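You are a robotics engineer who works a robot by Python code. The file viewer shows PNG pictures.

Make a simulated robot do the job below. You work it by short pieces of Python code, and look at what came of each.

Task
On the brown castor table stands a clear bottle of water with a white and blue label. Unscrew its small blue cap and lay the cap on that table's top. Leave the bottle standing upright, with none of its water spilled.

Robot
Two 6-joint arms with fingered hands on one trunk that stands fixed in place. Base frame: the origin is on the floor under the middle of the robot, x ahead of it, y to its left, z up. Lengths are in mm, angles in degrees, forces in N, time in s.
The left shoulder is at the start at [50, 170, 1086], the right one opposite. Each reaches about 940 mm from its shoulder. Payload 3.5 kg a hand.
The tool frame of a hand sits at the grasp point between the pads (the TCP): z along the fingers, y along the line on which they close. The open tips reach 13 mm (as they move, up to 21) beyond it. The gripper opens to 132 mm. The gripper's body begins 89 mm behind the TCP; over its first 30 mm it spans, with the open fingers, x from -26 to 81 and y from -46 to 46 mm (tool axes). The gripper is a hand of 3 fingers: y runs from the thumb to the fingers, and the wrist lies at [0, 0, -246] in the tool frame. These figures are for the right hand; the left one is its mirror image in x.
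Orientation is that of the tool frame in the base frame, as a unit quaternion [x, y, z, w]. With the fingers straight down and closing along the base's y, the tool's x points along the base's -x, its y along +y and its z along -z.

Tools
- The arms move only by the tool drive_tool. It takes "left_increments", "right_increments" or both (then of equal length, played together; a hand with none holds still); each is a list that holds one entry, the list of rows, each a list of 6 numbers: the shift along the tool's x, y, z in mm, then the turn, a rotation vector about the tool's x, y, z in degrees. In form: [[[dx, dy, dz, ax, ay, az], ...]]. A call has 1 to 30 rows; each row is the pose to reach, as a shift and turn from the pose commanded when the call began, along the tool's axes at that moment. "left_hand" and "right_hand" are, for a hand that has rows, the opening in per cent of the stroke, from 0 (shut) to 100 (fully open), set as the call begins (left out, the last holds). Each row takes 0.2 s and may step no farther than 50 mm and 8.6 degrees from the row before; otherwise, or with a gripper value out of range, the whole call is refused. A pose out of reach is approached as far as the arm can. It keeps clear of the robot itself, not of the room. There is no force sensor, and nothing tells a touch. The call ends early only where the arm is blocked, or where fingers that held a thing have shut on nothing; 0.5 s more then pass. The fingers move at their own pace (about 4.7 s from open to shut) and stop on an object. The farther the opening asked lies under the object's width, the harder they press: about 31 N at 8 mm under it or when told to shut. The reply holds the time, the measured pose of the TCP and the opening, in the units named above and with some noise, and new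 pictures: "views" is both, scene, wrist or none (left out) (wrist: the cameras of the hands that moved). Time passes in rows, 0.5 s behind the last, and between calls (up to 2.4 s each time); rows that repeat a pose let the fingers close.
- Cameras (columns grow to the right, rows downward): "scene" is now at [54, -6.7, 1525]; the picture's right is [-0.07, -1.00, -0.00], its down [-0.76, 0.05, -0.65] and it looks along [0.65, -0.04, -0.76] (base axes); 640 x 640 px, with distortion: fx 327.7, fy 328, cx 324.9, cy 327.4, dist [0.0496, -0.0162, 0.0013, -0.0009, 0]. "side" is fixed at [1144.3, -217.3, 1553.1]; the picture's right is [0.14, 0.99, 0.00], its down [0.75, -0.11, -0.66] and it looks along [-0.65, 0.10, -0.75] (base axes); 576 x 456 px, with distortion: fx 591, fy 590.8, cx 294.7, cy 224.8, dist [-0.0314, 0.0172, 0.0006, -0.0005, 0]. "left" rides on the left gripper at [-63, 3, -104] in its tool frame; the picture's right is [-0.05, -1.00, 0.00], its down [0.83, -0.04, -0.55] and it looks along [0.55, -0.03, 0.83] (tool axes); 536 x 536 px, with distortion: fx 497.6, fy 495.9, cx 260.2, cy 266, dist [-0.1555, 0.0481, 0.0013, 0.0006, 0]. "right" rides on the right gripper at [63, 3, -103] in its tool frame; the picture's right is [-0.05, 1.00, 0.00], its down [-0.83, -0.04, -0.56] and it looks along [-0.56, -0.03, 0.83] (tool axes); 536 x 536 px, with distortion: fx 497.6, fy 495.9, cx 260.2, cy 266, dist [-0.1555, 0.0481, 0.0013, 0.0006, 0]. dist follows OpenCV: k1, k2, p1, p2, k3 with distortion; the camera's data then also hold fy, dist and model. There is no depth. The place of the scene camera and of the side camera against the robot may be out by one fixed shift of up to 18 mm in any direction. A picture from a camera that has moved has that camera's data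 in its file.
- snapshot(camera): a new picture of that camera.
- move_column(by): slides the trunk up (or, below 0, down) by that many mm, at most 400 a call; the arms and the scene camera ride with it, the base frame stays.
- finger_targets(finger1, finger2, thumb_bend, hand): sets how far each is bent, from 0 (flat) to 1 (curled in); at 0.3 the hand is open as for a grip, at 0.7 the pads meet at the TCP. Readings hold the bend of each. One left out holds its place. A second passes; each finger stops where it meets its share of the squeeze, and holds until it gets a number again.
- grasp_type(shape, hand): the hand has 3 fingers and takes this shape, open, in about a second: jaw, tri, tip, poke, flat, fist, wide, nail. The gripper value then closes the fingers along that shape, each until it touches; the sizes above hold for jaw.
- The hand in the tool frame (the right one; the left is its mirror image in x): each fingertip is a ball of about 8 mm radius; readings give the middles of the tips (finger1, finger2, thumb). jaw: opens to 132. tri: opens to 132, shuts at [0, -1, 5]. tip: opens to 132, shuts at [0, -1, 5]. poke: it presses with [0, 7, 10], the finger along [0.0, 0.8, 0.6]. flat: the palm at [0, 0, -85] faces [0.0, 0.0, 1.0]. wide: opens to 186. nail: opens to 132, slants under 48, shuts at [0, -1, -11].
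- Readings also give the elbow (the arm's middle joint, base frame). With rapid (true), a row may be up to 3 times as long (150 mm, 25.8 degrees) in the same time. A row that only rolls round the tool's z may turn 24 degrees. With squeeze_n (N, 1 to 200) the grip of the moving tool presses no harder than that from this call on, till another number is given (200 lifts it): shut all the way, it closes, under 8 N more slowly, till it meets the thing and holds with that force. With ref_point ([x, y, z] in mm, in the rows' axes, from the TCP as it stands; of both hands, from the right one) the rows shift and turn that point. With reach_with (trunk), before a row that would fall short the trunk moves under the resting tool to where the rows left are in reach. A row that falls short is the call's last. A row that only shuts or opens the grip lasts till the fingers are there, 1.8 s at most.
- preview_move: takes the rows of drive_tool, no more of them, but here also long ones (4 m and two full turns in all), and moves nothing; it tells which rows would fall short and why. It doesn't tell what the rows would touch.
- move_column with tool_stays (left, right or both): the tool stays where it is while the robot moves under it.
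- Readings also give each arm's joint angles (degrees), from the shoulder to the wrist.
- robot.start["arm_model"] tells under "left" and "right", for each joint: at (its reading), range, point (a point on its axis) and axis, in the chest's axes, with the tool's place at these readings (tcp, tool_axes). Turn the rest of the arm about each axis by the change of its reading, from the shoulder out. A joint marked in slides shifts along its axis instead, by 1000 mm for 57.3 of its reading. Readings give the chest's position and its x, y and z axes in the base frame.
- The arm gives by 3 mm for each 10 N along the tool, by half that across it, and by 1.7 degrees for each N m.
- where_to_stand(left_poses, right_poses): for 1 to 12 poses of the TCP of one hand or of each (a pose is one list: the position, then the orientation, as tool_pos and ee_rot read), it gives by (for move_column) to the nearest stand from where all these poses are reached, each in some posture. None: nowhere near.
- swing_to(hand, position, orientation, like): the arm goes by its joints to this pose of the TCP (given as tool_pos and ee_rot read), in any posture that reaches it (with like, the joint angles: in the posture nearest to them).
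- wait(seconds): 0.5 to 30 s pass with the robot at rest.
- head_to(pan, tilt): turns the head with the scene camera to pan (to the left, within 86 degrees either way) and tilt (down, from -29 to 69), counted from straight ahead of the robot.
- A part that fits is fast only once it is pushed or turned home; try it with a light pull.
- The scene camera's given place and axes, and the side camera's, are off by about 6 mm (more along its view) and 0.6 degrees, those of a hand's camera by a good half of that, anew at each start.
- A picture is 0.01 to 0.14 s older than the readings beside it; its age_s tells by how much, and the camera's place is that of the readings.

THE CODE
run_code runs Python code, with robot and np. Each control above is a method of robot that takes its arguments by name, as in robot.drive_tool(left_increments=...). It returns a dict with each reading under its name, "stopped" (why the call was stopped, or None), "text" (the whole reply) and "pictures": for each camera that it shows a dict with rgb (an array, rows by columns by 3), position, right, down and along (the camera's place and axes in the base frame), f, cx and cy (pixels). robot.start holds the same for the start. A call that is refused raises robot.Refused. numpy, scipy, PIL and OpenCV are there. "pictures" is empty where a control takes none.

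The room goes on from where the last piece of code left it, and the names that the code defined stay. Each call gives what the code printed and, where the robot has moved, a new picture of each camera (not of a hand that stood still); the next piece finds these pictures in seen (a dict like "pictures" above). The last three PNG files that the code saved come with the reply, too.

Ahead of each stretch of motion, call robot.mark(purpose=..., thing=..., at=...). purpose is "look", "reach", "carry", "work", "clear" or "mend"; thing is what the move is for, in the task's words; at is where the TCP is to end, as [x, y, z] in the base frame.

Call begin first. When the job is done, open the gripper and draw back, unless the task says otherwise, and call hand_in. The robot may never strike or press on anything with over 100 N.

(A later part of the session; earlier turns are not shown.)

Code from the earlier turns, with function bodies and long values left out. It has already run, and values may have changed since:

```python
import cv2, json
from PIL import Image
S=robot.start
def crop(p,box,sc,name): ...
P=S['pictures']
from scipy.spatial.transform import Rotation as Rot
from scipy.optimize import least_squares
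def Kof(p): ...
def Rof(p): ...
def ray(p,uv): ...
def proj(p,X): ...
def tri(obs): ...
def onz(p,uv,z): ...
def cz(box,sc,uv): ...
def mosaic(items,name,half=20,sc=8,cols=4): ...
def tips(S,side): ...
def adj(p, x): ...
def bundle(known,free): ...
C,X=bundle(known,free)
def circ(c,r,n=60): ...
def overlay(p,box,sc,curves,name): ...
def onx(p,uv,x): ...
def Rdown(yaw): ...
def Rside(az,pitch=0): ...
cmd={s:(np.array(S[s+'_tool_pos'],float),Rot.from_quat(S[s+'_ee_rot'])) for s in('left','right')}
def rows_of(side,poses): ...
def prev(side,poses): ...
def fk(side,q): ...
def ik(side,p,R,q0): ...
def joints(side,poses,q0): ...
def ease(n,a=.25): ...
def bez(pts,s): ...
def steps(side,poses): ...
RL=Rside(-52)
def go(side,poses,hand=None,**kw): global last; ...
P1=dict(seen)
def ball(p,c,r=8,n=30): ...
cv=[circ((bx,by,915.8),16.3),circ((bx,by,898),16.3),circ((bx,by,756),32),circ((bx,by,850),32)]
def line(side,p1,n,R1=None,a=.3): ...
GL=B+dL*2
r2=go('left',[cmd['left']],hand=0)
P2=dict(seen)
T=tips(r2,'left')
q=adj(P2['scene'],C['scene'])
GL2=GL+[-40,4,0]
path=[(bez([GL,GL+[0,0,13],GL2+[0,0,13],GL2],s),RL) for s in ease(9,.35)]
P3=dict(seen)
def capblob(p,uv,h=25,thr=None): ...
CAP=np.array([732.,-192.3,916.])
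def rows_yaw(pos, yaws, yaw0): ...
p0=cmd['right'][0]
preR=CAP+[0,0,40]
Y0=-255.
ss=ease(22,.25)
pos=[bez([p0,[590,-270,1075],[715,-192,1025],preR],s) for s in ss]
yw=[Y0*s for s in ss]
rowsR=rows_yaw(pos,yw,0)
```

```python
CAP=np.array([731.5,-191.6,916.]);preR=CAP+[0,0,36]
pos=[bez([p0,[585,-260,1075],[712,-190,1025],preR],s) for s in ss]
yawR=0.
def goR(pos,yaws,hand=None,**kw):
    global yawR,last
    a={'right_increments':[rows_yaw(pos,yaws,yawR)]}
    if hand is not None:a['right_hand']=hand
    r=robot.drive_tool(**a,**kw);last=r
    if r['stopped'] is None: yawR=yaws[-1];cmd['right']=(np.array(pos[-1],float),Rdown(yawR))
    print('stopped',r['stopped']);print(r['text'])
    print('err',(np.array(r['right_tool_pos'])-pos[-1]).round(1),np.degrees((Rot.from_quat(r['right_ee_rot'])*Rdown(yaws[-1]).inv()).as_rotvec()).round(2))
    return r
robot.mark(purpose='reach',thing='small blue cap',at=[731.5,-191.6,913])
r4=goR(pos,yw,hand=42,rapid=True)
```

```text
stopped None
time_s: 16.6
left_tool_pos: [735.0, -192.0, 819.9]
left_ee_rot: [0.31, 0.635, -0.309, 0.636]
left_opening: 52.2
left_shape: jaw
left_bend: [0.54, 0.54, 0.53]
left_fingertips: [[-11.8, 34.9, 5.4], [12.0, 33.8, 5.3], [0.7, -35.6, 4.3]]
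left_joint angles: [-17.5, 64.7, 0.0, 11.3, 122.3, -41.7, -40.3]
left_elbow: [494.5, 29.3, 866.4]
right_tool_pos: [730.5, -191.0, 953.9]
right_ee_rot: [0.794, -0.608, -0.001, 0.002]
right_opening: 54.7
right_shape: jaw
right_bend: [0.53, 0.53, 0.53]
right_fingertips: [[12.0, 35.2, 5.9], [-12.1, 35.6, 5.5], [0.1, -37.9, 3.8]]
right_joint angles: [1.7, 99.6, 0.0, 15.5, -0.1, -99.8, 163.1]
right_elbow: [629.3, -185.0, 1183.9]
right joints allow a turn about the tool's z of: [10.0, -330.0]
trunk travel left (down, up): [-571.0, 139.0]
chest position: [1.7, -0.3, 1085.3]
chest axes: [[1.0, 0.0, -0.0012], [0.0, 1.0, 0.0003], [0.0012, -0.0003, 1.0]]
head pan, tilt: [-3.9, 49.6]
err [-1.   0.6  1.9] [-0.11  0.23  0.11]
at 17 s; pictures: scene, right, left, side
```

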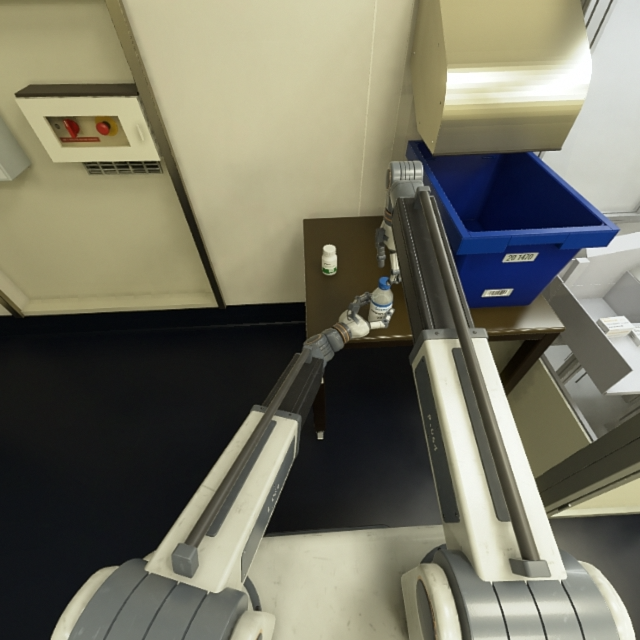

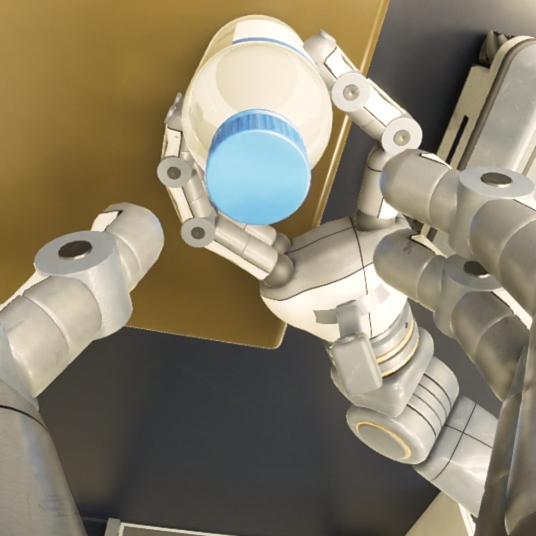

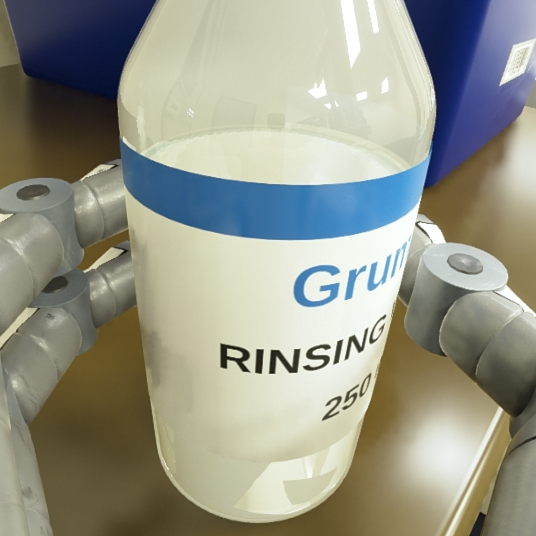

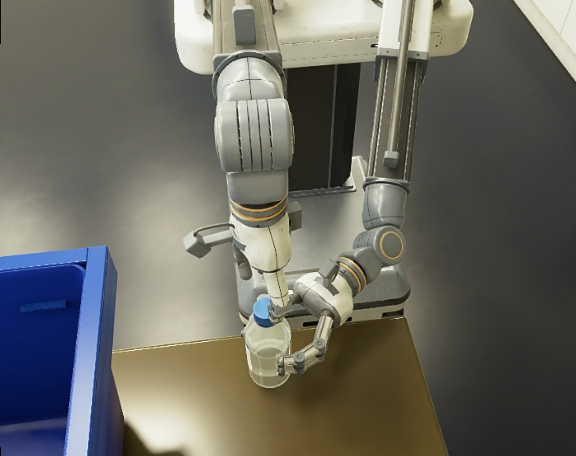

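```python
P4=dict(seen);T=np.r_[tips(r4,'right'),tips(r4,'left')]
cv=[circ(CAP,16.3),circ(CAP-[0,0,18],16.3),circ((CAP[0],CAP[1],756),31.5),circ((CAP[0],CAP[1],853),31.5)]
q=adj(P4['right'],C['right']);overlay(q,(70,0,470,320),3,cv+[ball(q,t) for t in T],'a.png')
q=P4['right'];overlay(q,(70,0,470,320),3,cv+[ball(q,t) for t in T],'b.png')
q=adj(P4['side'],C['side']);overlay(q,(210,250,350,400),7,cv+[ball(q,t) for t in T],'c.png')
```

```text
at 17 s; pictures: a.png, b.png, c.png
```

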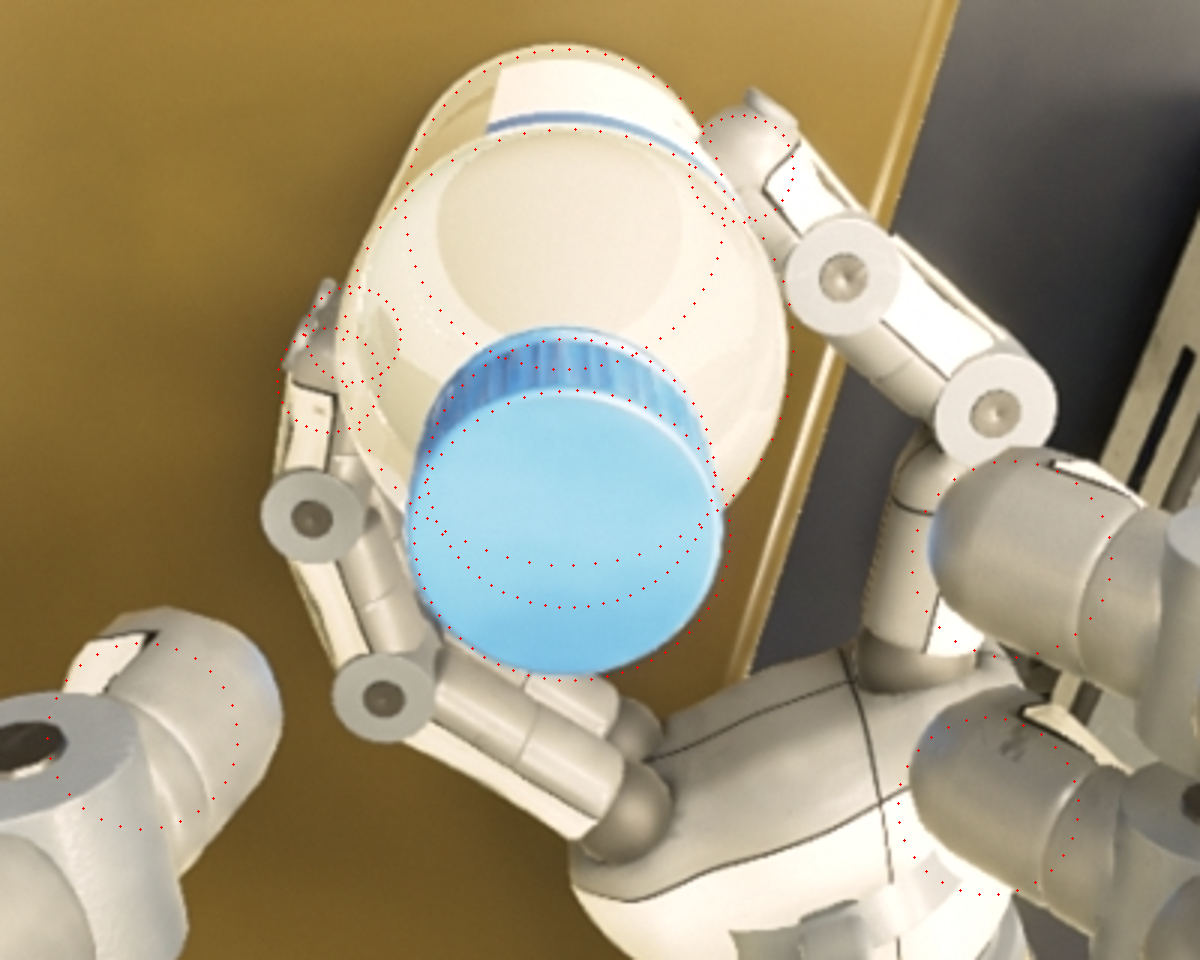

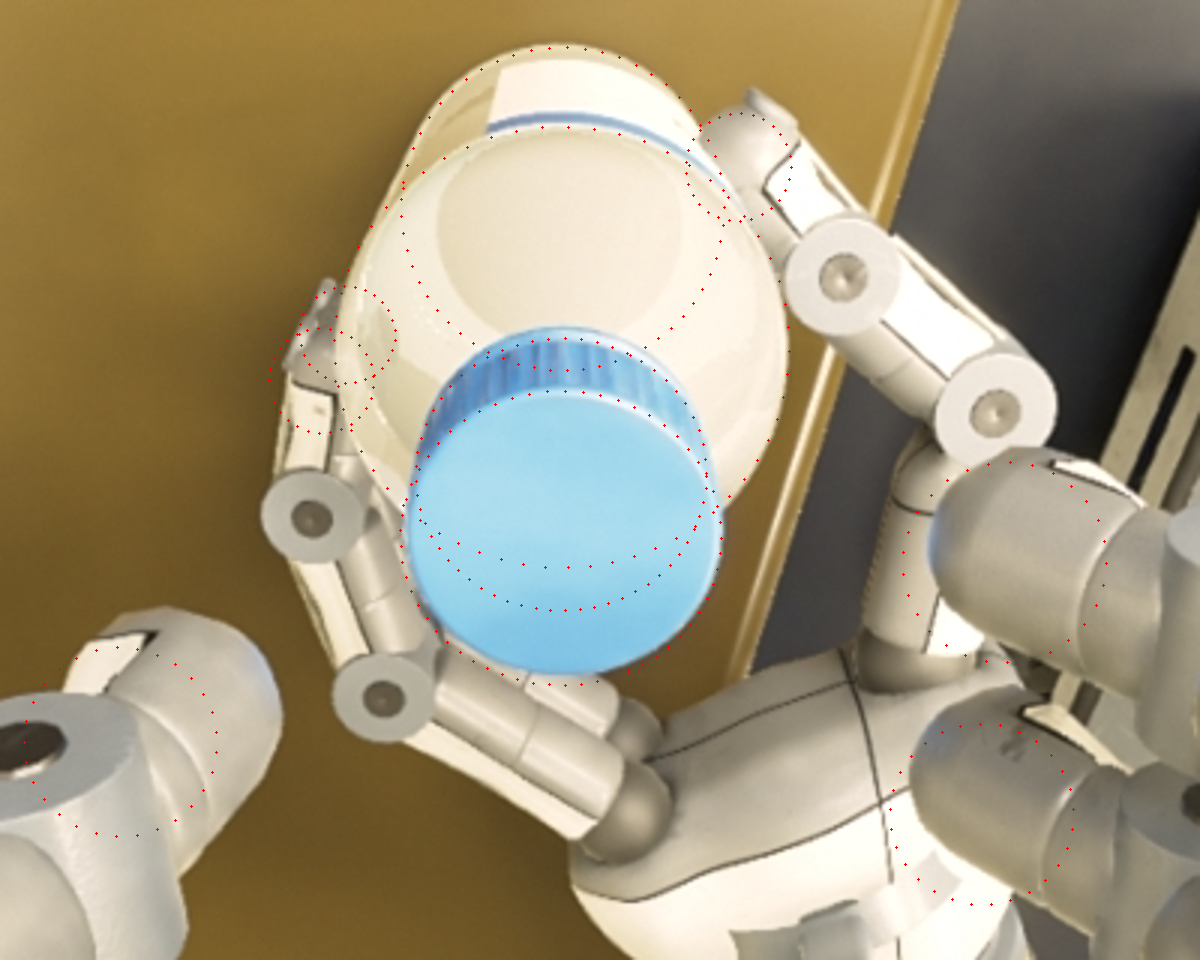

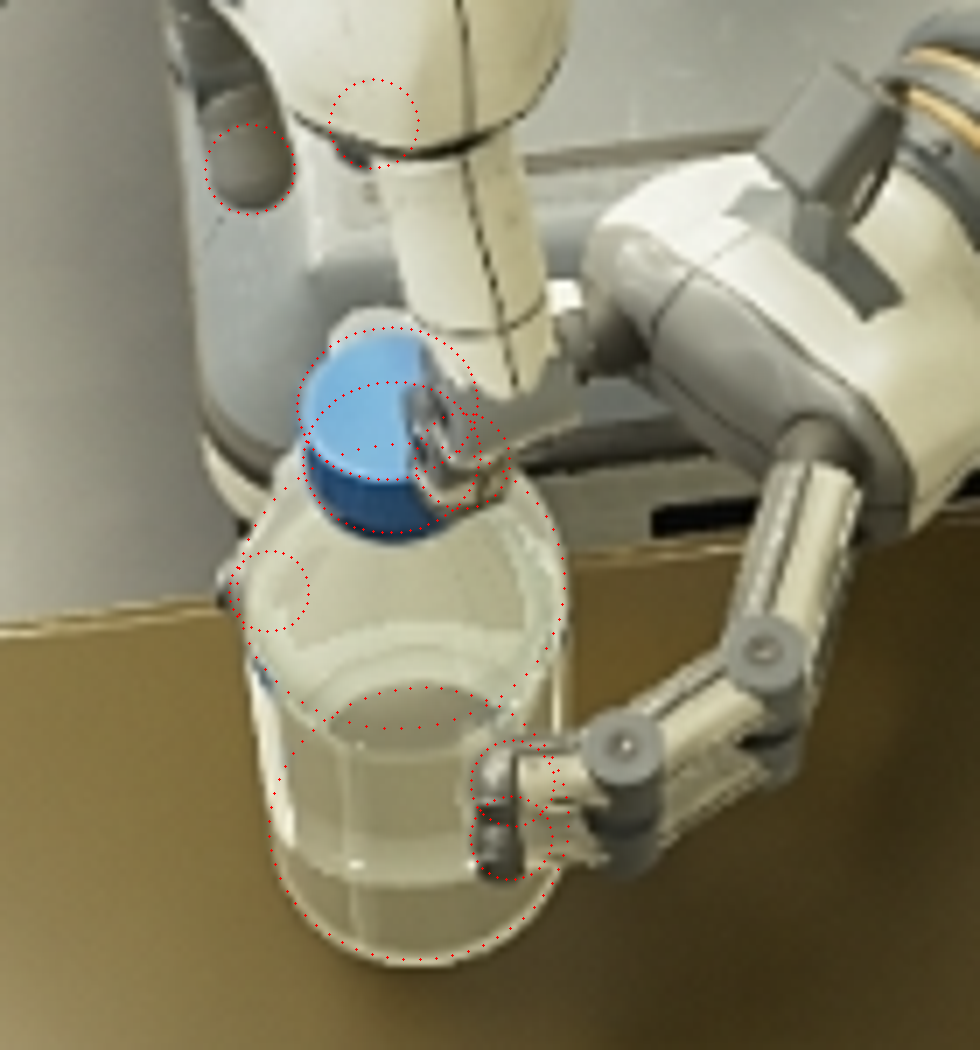

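```python
GR=np.array([732.8,-192.1,910.8])
robot.mark(purpose='reach',thing='small blue cap',at=GR.round().tolist())
p0=cmd['right'][0]
goR([p0+(GR-p0)*s for s in ease(5,.3)],[yawR]*5)
r5=goR([GR],[yawR],hand=0)
```

```text
stopped None
time_s: 18.1
left_tool_pos: [735.0, -191.9, 819.9]
left_ee_rot: [0.309, 0.636, -0.308, 0.637]
left_opening: 52.2
left_shape: jaw
left_bend: [0.54, 0.54, 0.53]
left_fingertips: [[-11.8, 34.9, 5.4], [12.0, 33.8, 5.3], [0.7, -35.6, 4.3]]
left_joint angles: [-17.5, 64.7, 0.0, 11.3, 122.3, -41.7, -40.3]
left_elbow: [494.5, 29.3, 866.4]
right_tool_pos: [730.5, -193.1, 911.0]
right_ee_rot: [0.794, -0.608, -0.001, 0.002]
right_opening: 54.7
right_shape: jaw
right_bend: [0.53, 0.53, 0.53]
right_fingertips: [[12.0, 35.2, 5.9], [-12.1, 35.6, 5.5], [0.1, -37.9, 3.8]]
right_joint angles: [1.9, 96.1, 0.0, 15.2, -0.1, -96.2, 163.0]
right_elbow: [630.4, -189.4, 1146.6]
right joints allow a turn about the tool's z of: [10.0, -330.0]
trunk travel left (down, up): [-571.0, 139.0]
chest position: [1.7, -0.4, 1085.3]
chest axes: [[1.0, 0.0, -0.0012], [0.0, 1.0, 0.0003], [0.0012, -0.0003, 1.0]]
head pan, tilt: [-3.9, 49.6]
err [-2.3 -1.   0.2] [-0.11  0.23  0.11]
stopped None
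time_s: 20.4
left_tool_pos: [735.0, -191.8, 820.0]
left_ee_rot: [0.309, 0.636, -0.309, 0.636]
left_opening: 52.2
left_shape: jaw
left_bend: [0.54, 0.55, 0.53]
left_fingertips: [[-11.8, 34.9, 5.4], [12.0, 33.8, 5.3], [0.7, -35.6, 4.3]]
left_joint angles: [-17.6, 64.7, 0.0, 11.3, 122.4, -41.6, -40.4]
left_elbow: [494.1, 27.3, 863.7]
right_tool_pos: [730.3, -192.9, 910.5]
right_ee_rot: [0.794, -0.608, -0.001, 0.003]
right_opening: 23.4
right_shape: jaw
right_bend: [0.67, 0.66, 0.6]
right_fingertips: [[12.7, 13.1, 5.1], [-12.1, 14.7, 6.3], [0.9, -24.8, 3.8]]
right_joint angles: [1.9, 96.1, 0.0, 15.1, -0.1, -96.3, 163.1]
right_elbow: [630.4, -189.4, 1146.6]
right joints allow a turn about the tool's z of: [10.0, -330.0]
trunk travel left (down, up): [-571.0, 139.0]
chest position: [1.8, -0.4, 1085.3]
chest axes: [[1.0, 0.0, -0.0013], [0.0, 1.0, 0.0003], [0.0013, -0.0003, 1.0]]
head pan, tilt: [-3.9, 49.6]
err [-2.5 -0.8 -0.3] [-0.2   0.3   0.11]
at 20 s; pictures: scene, right, side
```

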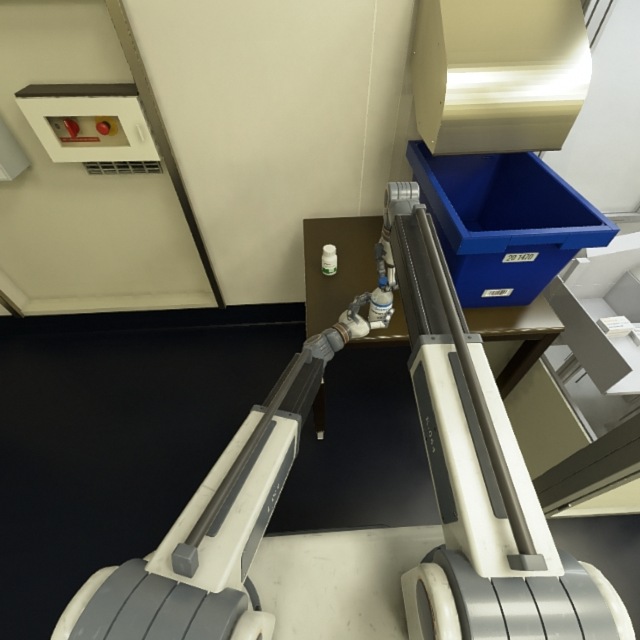

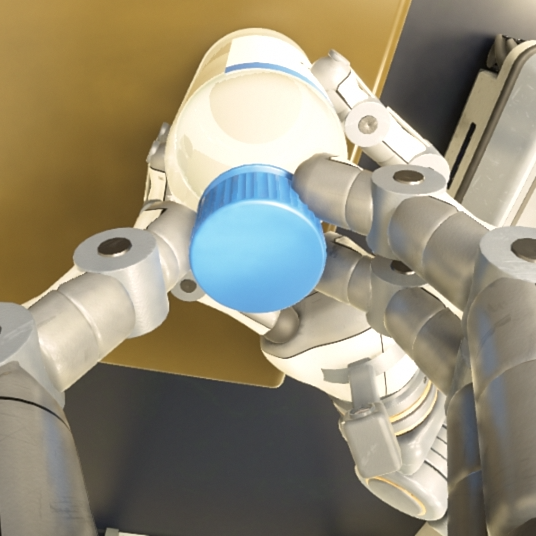

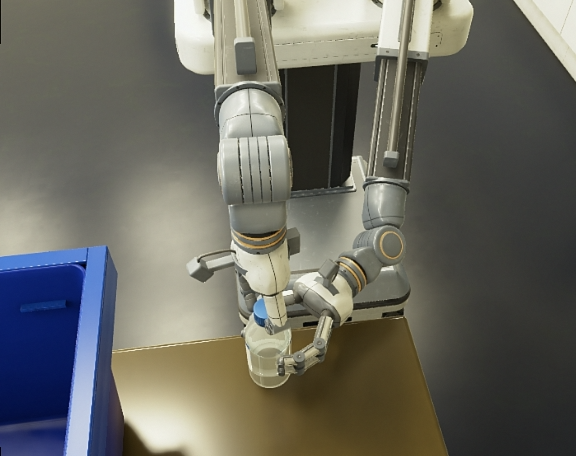

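```python
P5=dict(seen);L5=robot.snapshot(camera='left')['pictures']['left']
q=adj(P5['right'],C['right']);T=tips(r5,'right')
CAP=np.array([731.8,-191.9,915.5])
overlay(q,(120,110,400,350),4,[circ(CAP,16.2),circ(CAP-[0,0,19],16.2)]+[ball(q,t) for t in T],'a.png')
ft=np.array(r5['right_fingertips'])[:,:2]
print(least_squares(lambda c:np.linalg.norm(ft-c[:2],axis=1)-c[2],[0,0,20]).x)
print(Rot.from_quat(r5['right_ee_rot']).inv().apply(CAP-r5['right_tool_pos']))
Image.fromarray(L5['rgb']).save('b.png')
```

```text
[-0.82110972 -3.47720067 21.39214786]
[-0.56397796 -1.67892632 -5.01130076]
at 20 s; pictures: a.png, b.png
```

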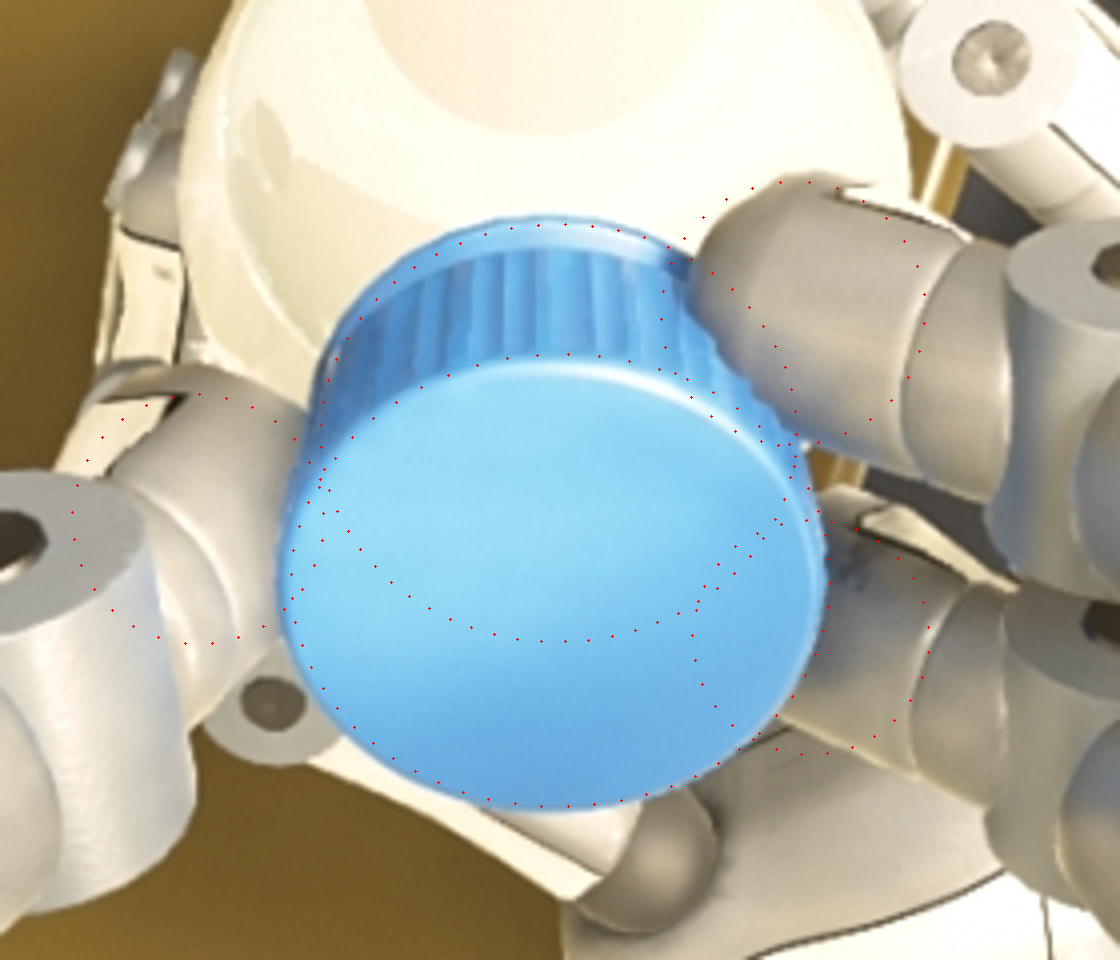

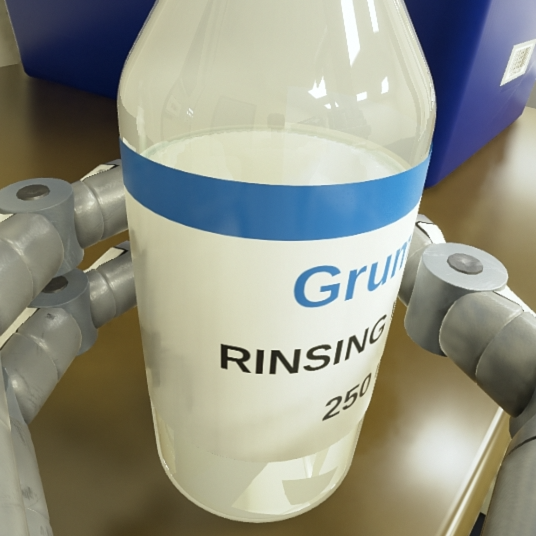

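```python
off=np.array([-.6,-2.4,0]);AX=GR+Rdown(Y0).apply(off)
def screw(y): return AX-Rdown(y).apply(off)+[0,0,3.*(y-Y0)/360]
robot.mark(purpose='work',thing='small blue cap',at=screw(Y0+328).round().tolist())
yws=list(Y0+np.cumsum([3,6]+[8.4]*10))
r6=goR([screw(y) for y in yws],yws)
L6=robot.snapshot(camera='left')['pictures']['left']
Image.fromarray(np.hstack([L5['rgb'],L6['rgb']])).save('a.png')
```

```text
stopped None
time_s: 23.2
left_tool_pos: [735.1, -191.7, 820.3]
left_ee_rot: [0.308, 0.635, -0.309, 0.637]
left_opening: 51.0
left_shape: jaw
left_bend: [0.55, 0.55, 0.54]
left_fingertips: [[-12.3, 33.1, 5.8], [11.9, 32.3, 4.8], [0.2, -34.9, 4.4]]
left_joint angles: [-17.5, 64.7, 0.0, 11.3, 122.3, -41.7, -40.2]
left_elbow: [492.8, 30.0, 868.0]
right_tool_pos: [733.0, -193.2, 912.1]
right_ee_rot: [0.988, 0.157, 0.001, 0.001]
right_opening: 23.4
right_shape: jaw
right_bend: [0.66, 0.66, 0.6]
right_fingertips: [[12.0, 14.9, 5.3], [-12.2, 12.8, 5.1], [0.2, -23.5, 3.1]]
right_joint angles: [1.9, 96.2, 0.0, 15.3, -0.1, -96.1, 70.1]
right_elbow: [633.9, -190.4, 1151.6]
right joints allow a turn about the tool's z of: [100.0, -240.0]
trunk travel left (down, up): [-571.0, 139.0]
chest position: [1.9, -0.3, 1085.3]
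chest axes: [[1.0, 0.0, -0.0014], [0.0, 1.0, 0.0003], [0.0014, -0.0003, 1.0]]
head pan, tilt: [-3.9, 49.6]
err [-3.3 -0.2  0.5] [-0.1  -0.13  0.06]
at 23 s; pictures: scene, right, left, side, a.png
```

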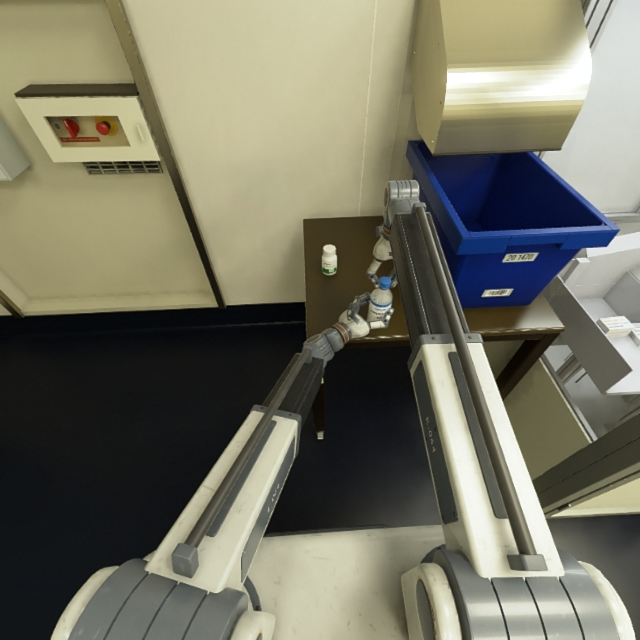

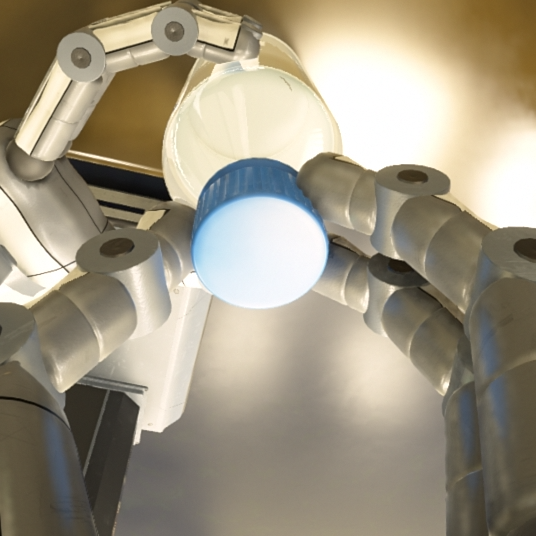

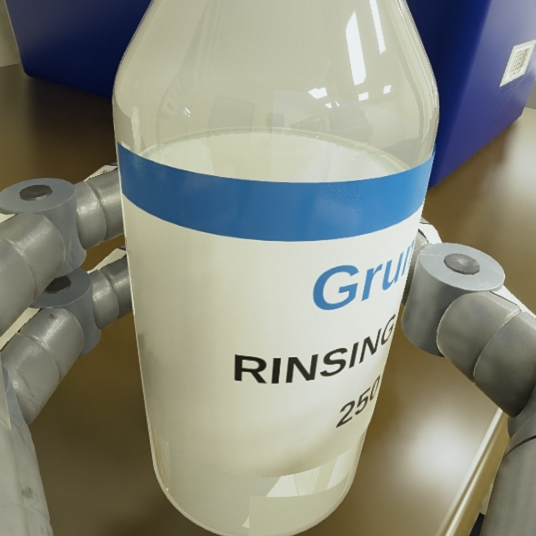

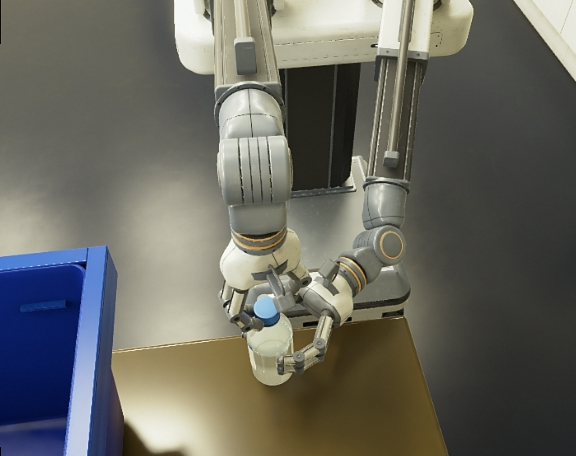

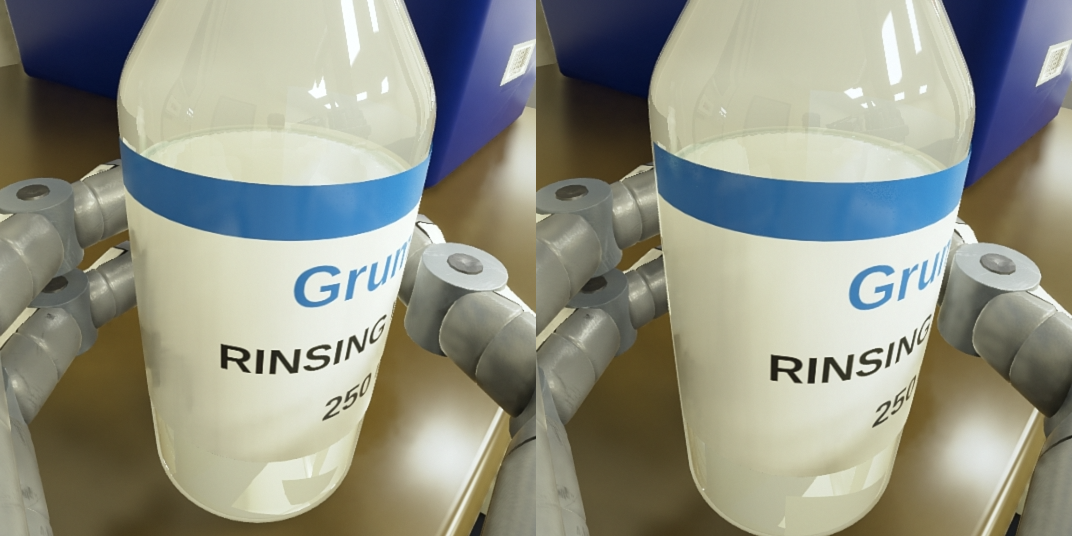

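```python
P6=dict(seen)
cv=[circ(CAP,16.2),circ(CAP-[0,0,19],16.2),circ((CAP[0],CAP[1],756),31.5),circ((CAP[0],CAP[1],853),31.5)]
q=adj(P6['right'],C['right']);overlay(q,(100,0,420,330),3,cv,'a.png')
q=adj(P6['side'],C['side']);overlay(q,(210,260,350,400),7,cv,'b.png')
q=adj(P6['scene'],C['scene']);overlay(q,(340,255,420,335),11,cv,'c.png')
# pose change of the bottle from label features in the left camera
def bottle_delta(La,Lb,ax=CAP):
    ga,gb=[cv2.cvtColor(x['rgb'],cv2.COLOR_RGB2GRAY) for x in(La,Lb)]
    m=np.zeros_like(ga);m[255:425,210:385]=255
    sf=cv2.SIFT_create();ka,da=sf.detectAndCompute(ga,m);kb,db=sf.detectAndCompute(gb,None)
    ms=[a for a,b in cv2.BFMatcher().knnMatch(da,db,k=2) if a.distance<.7*b.distance]
    X=[];U=[]
    for a in ms:
        o,d=ray(La,ka[a.queryIdx].pt);oo=o[:2]-ax[:2];aa=d[:2]@d[:2];bb=oo@d[:2];D=bb*bb-aa*(oo@oo-31.8**2)
        if D>0: X.append(o+d*(-bb-np.sqrt(D))/aa);U.append(kb[a.trainIdx].pt)
    X=np.array(X);U=np.array(U);c=np.array([ax[0],ax[1],820])
    f=lambda x:(proj(Lb,Rot.from_rotvec(np.radians(x[3:])).apply(X-c)+c+x[:3])-U).ravel()
    o=least_squares(f,np.zeros(6),loss='soft_l1',f_scale=.5);o=least_squares(f,o.x,loss='cauchy',f_scale=.5)
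    return o.x.round(2),len(X),np.median(abs(o.fun))
print(bottle_delta(L5,L6)); print(bottle_delta(P3['left'],L5))
```

```text
(array([-1.77,  2.96,  0.3 ,  1.93,  1.37,  6.03]), 74, np.float64(0.14072686150015556))
(array([0.07, 0.41, 0.12, 0.22, 0.25, 0.3 ]), 87, np.float64(0.06623844161421744))
at 23 s; pictures: a.png, b.png, c.png
```

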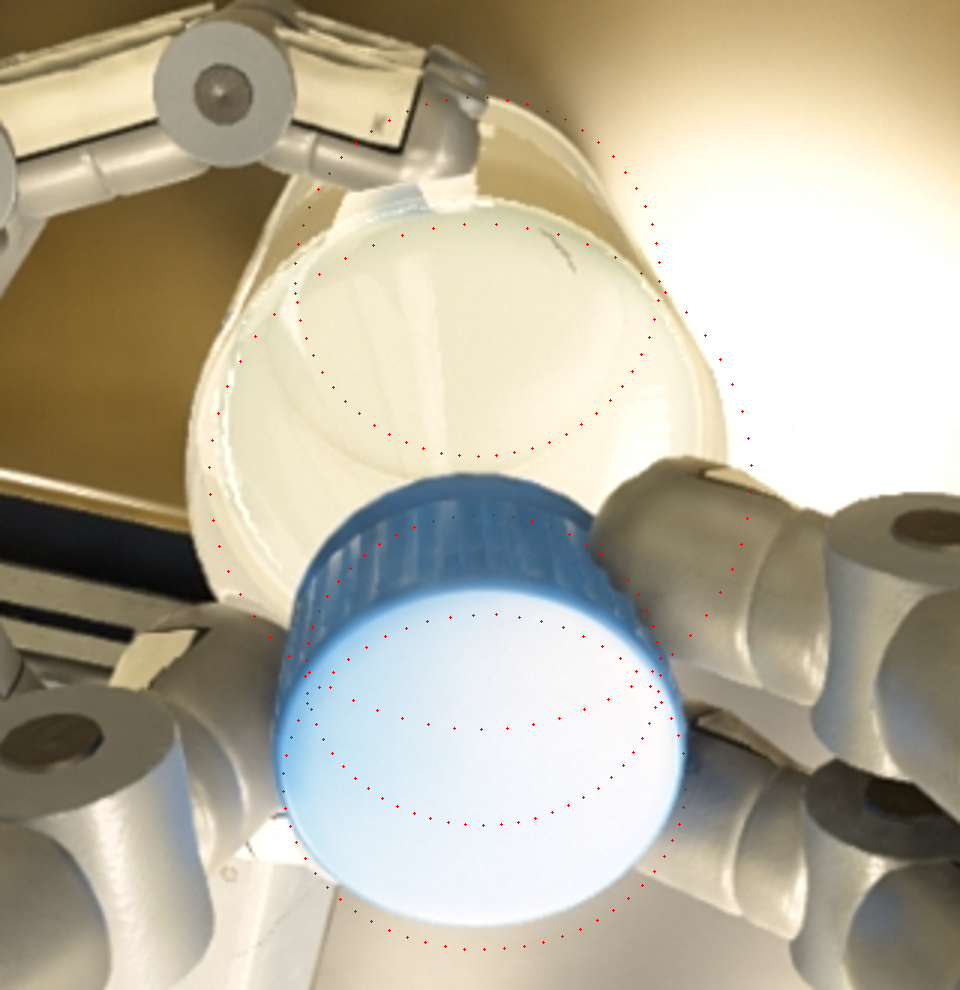

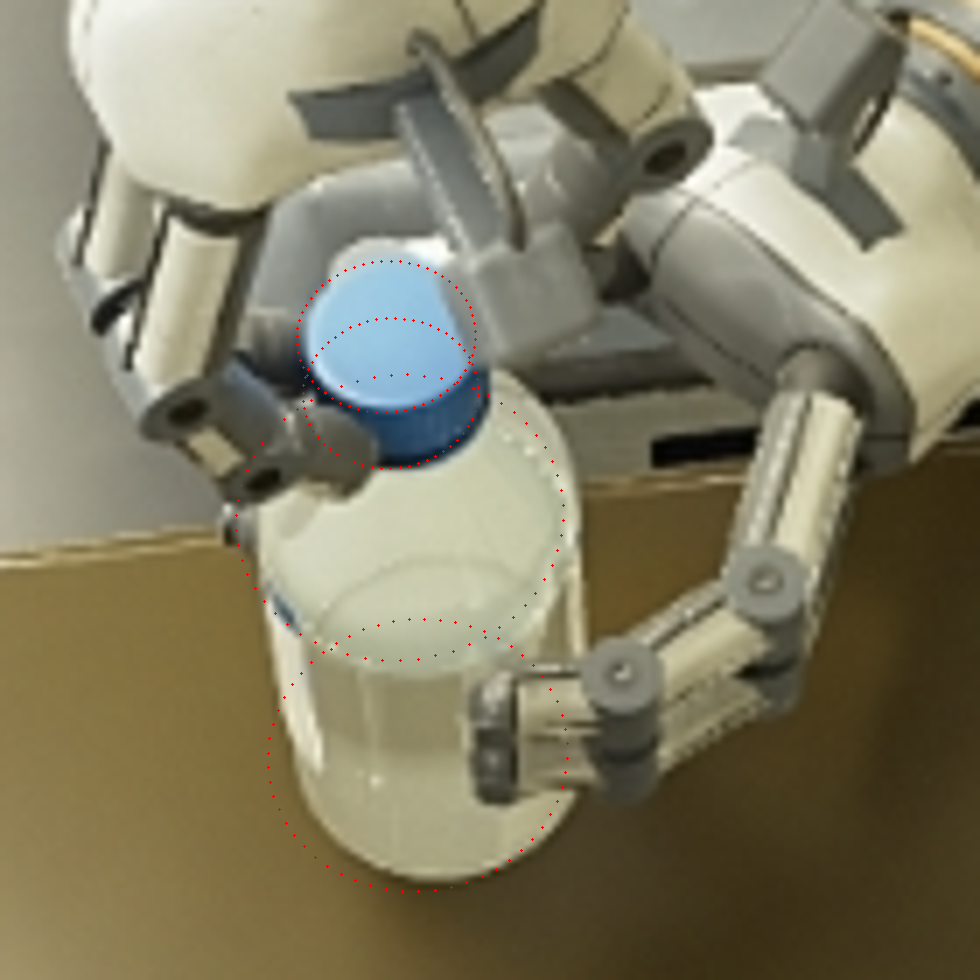

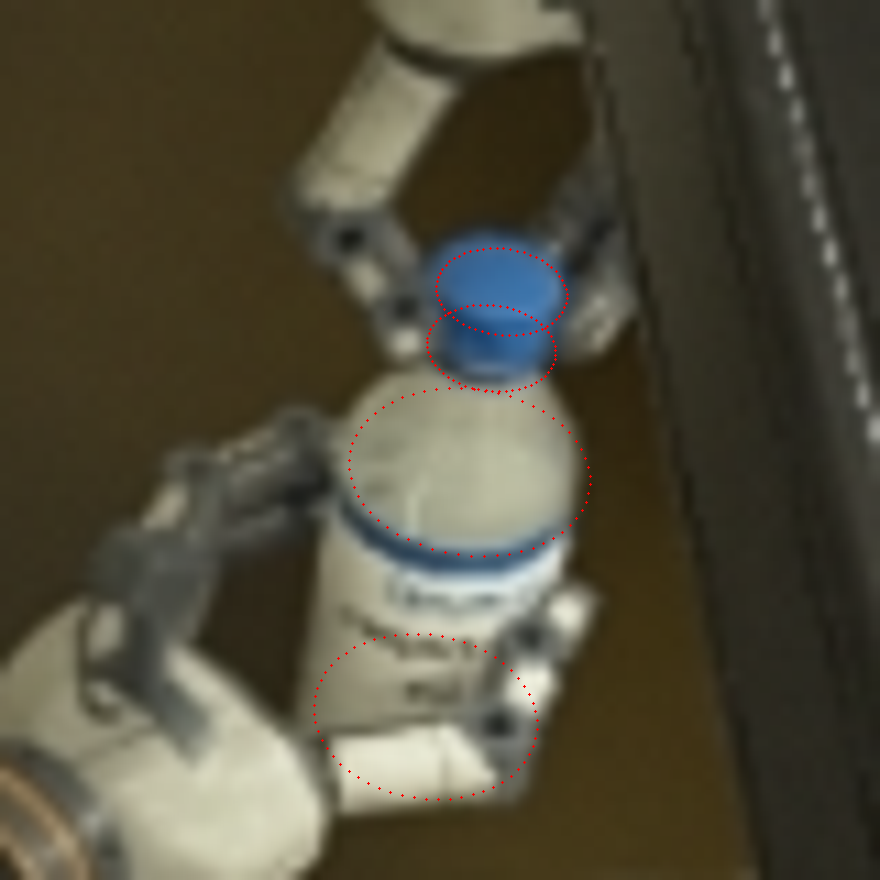

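```python
yws=list(yawR+np.cumsum([6]+[8.4]*26+[6.5,3.5]));print(yws[-1]-Y0)
sh=np.array([-2.5,3.3,0])
r7=goR([screw(y)+sh*min(1,(i+1)/6) for i,y in enumerate(yws)],yws)
AX=AX+sh
L7=robot.snapshot(camera='left')['pictures']['left']
print(bottle_delta(P3['left'],L7))
```

```text
327.4000000000001
stopped None
time_s: 29.2
left_tool_pos: [735.0, -191.8, 820.0]
left_ee_rot: [0.309, 0.635, -0.309, 0.637]
left_opening: 51.0
left_shape: jaw
left_bend: [0.55, 0.55, 0.54]
left_fingertips: [[-12.3, 33.1, 5.8], [11.9, 32.3, 4.8], [0.4, -35.0, 3.3]]
left_joint angles: [-17.5, 64.7, 0.0, 11.3, 122.4, -41.8, -40.4]
left_elbow: [495.7, 27.7, 861.8]
right_tool_pos: [728.5, -188.1, 915.6]
right_ee_rot: [-0.59, 0.807, 0.0, 0.001]
right_opening: 23.4
right_shape: jaw
right_bend: [0.66, 0.66, 0.6]
right_fingertips: [[12.1, 14.2, 4.8], [-12.2, 12.8, 5.1], [-0.4, -25.2, 3.1]]
right_joint angles: [1.5, 96.5, 0.0, 15.0, 0.1, -96.4, -163.9]
right_elbow: [628.9, -187.1, 1152.6]
right joints allow a turn about the tool's z of: [330.0, 0.0]
trunk travel left (down, up): [-571.0, 139.0]
chest position: [1.8, -0.3, 1085.3]
chest axes: [[1.0, 0.0, -0.0012], [0.0, 1.0, 0.0003], [0.0012, -0.0003, 1.0]]
head pan, tilt: [-3.9, 49.6]
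err [-1.5 -0.7  2.1] [ 0.07 -0.09 -0.06]
(array([-1.72,  3.49, -0.03,  0.97,  0.52,  6.05]), 53, np.float64(0.12786154967807306))
at 29 s; pictures: scene, right, left, side
```

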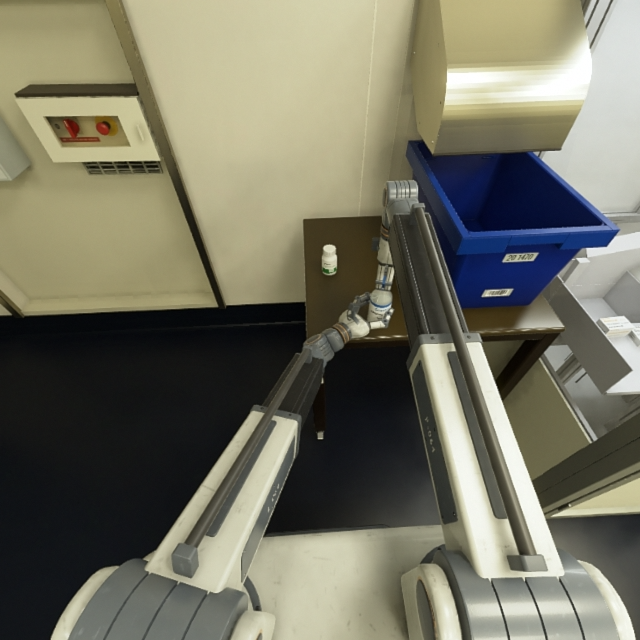

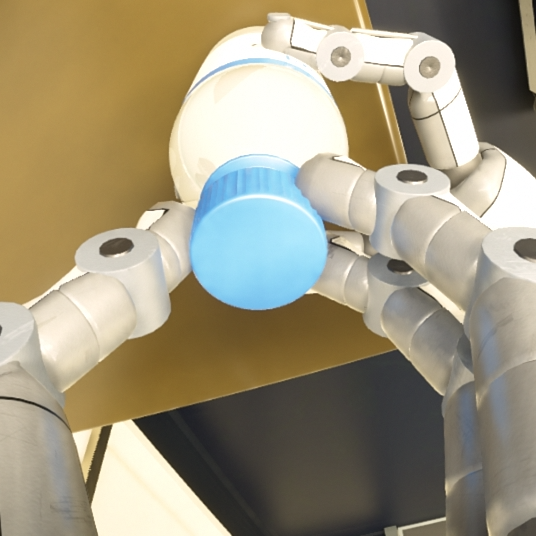

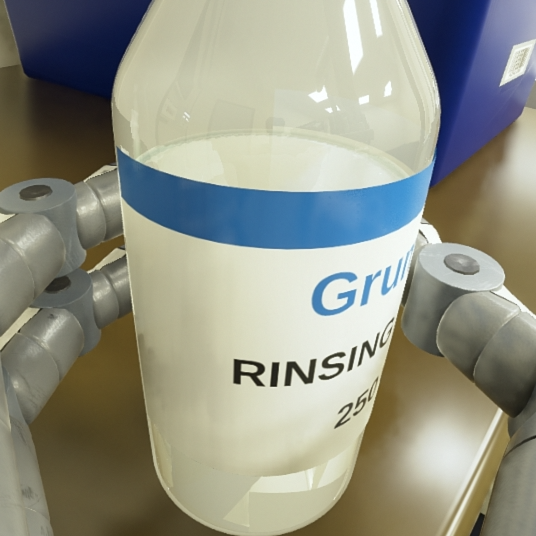

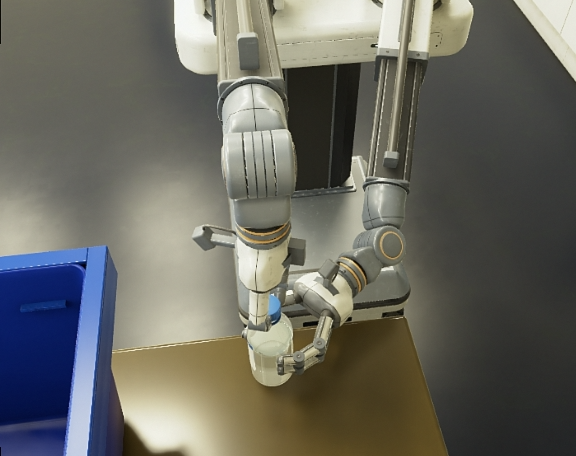

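```python
P7=dict(seen)
p0=cmd['right'][0]
robot.mark(purpose='work',thing='small blue cap',at=(p0+[0,0,5]).round().tolist())
r8=goR([p0+[0,0,z] for z in(1.5,3.5,5)],[yawR]*3)
L8=robot.snapshot(camera='left')['pictures']['left'];R8=robot.snapshot(camera='right')['pictures']['right']
print(bottle_delta(P3['left'],L8))
im=np.hstack([P7['right']['rgb'][10:330,130:390],R8['rgb'][10:330,130:390]]);Image.fromarray(cv2.resize(im,None,fx=2.5,fy=2.5,interpolation=cv2.INTER_CUBIC)).save('a.png')
```

```text
stopped None
time_s: 30.1
left_tool_pos: [734.9, -191.9, 820.0]
left_ee_rot: [0.308, 0.635, -0.308, 0.637]
left_opening: 51.0
left_shape: jaw
left_bend: [0.55, 0.55, 0.54]
left_fingertips: [[-12.3, 33.1, 5.8], [11.5, 33.0, 5.0], [0.4, -35.0, 3.3]]
left_joint angles: [-17.5, 64.7, 0.0, 11.3, 122.4, -41.8, -40.4]
left_elbow: [495.7, 27.7, 861.8]
right_tool_pos: [728.0, -188.7, 921.1]
right_ee_rot: [-0.59, 0.808, 0.0, 0.001]
right_opening: 23.4
right_shape: jaw
right_bend: [0.66, 0.66, 0.6]
right_fingertips: [[12.1, 14.2, 4.8], [-12.2, 12.8, 5.1], [-0.4, -25.2, 3.1]]
right_joint angles: [1.6, 96.9, 0.0, 15.0, 0.1, -96.8, -163.8]
right_elbow: [629.0, -187.4, 1155.6]
right joints allow a turn about the tool's z of: [330.0, 0.0]
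trunk travel left (down, up): [-571.0, 139.0]
chest position: [1.7, -0.3, 1085.3]
chest axes: [[1.0, 0.0, -0.0012], [0.0, 1.0, 0.0003], [0.0012, -0.0003, 1.0]]
head pan, tilt: [-3.9, 49.6]
err [-2.  -1.3  2.6] [ 0.07 -0.09 -0.13]
(array([-1.82,  3.39,  0.03,  0.8 ,  0.41,  6.04]), 61, np.float64(0.12265835650228496))
at 30 s; pictures: scene, right, side, a.png
```

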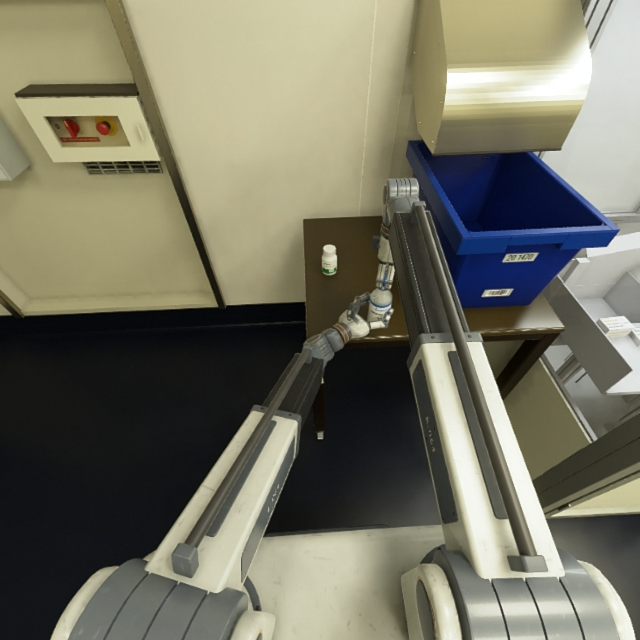

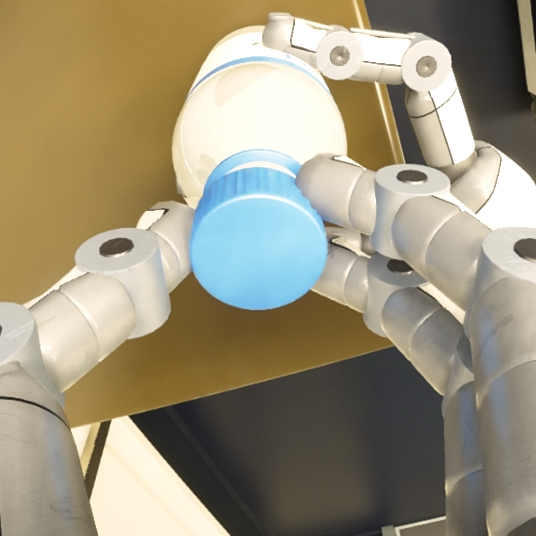

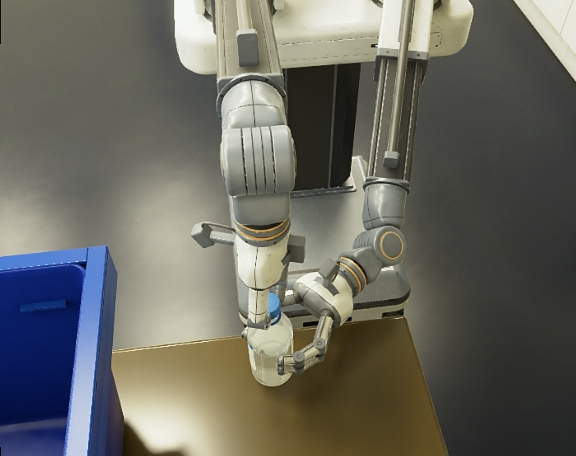

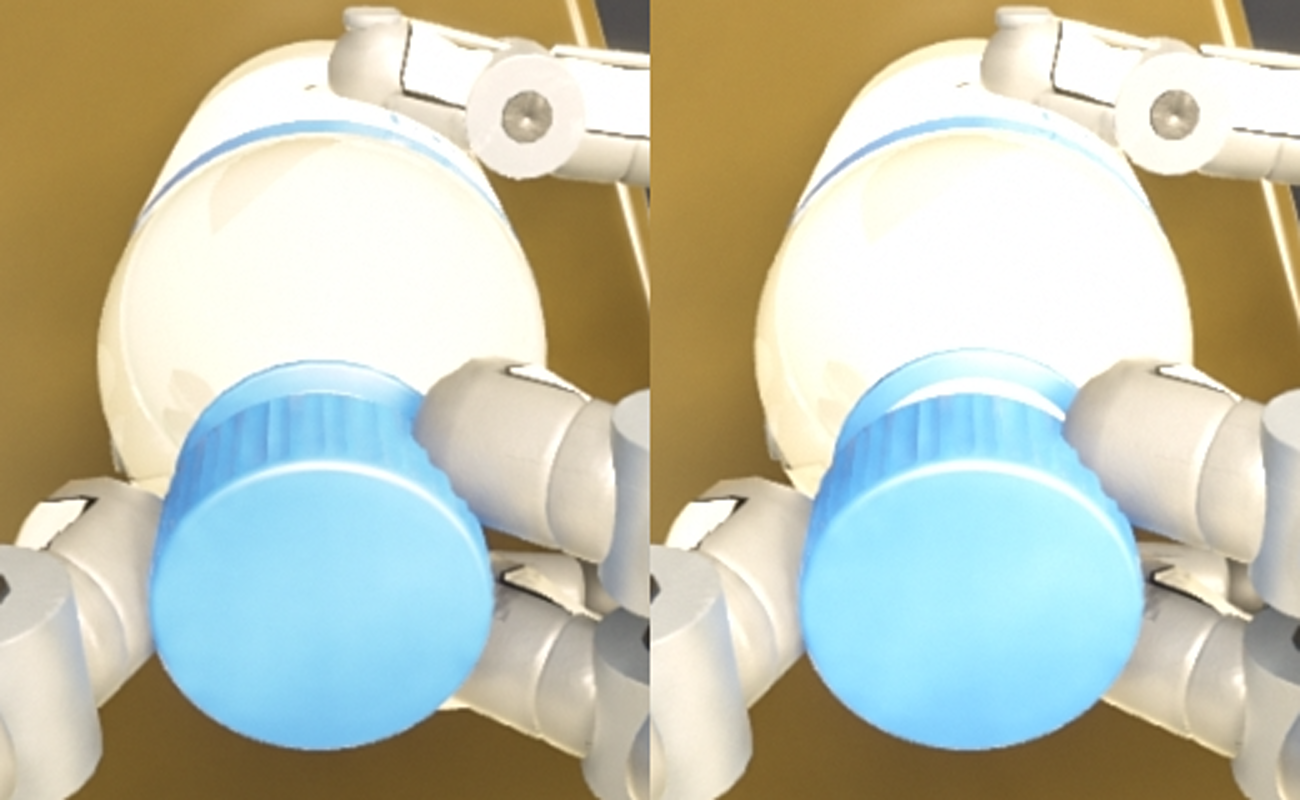

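```python
p0=cmd['right'][0];UP=p0+[0,0,30]
robot.mark(purpose='carry',thing='small blue cap',at=UP.round().tolist())
r9=goR([p0+(UP-p0)*s for s in ease(5,.3)],[yawR]*5)
im=P1['left']['rgb'][215:335,165:345];Image.fromarray(cv2.resize(im,None,fx=6,fy=6,interpolation=cv2.INTER_CUBIC)).save('a.png')
```

```text
stopped None
time_s: 31.6
left_tool_pos: [734.9, -191.8, 820.0]
left_ee_rot: [0.308, 0.635, -0.308, 0.638]
left_opening: 51.0
left_shape: jaw
left_bend: [0.55, 0.55, 0.54]
left_fingertips: [[-12.3, 33.1, 5.8], [11.5, 33.0, 5.0], [0.4, -35.0, 3.3]]
left_joint angles: [-17.5, 64.7, 0.0, 11.3, 122.4, -41.8, -40.4]
left_elbow: [495.7, 27.7, 861.8]
right_tool_pos: [728.8, -187.1, 950.0]
right_ee_rot: [-0.59, 0.808, 0.0, 0.001]
right_opening: 23.4
right_shape: jaw
right_bend: [0.66, 0.66, 0.6]
right_fingertips: [[12.1, 14.2, 4.8], [-12.2, 12.8, 5.1], [-0.4, -25.2, 3.1]]
right_joint angles: [1.5, 99.4, 0.0, 15.3, 0.0, -99.3, -163.8]
right_elbow: [628.9, -184.6, 1181.7]
right joints allow a turn about the tool's z of: [330.0, 0.0]
trunk travel left (down, up): [-571.0, 139.0]
chest position: [1.8, -0.3, 1085.3]
chest axes: [[1.0, 0.0, -0.0013], [0.0, 1.0, 0.0003], [0.0013, -0.0003, 1.0]]
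head pan, tilt: [-3.8, 49.6]
err [-1.2  0.3  1.5] [ 0.07 -0.09 -0.13]
at 32 s; pictures: scene, right, side, a.png
```

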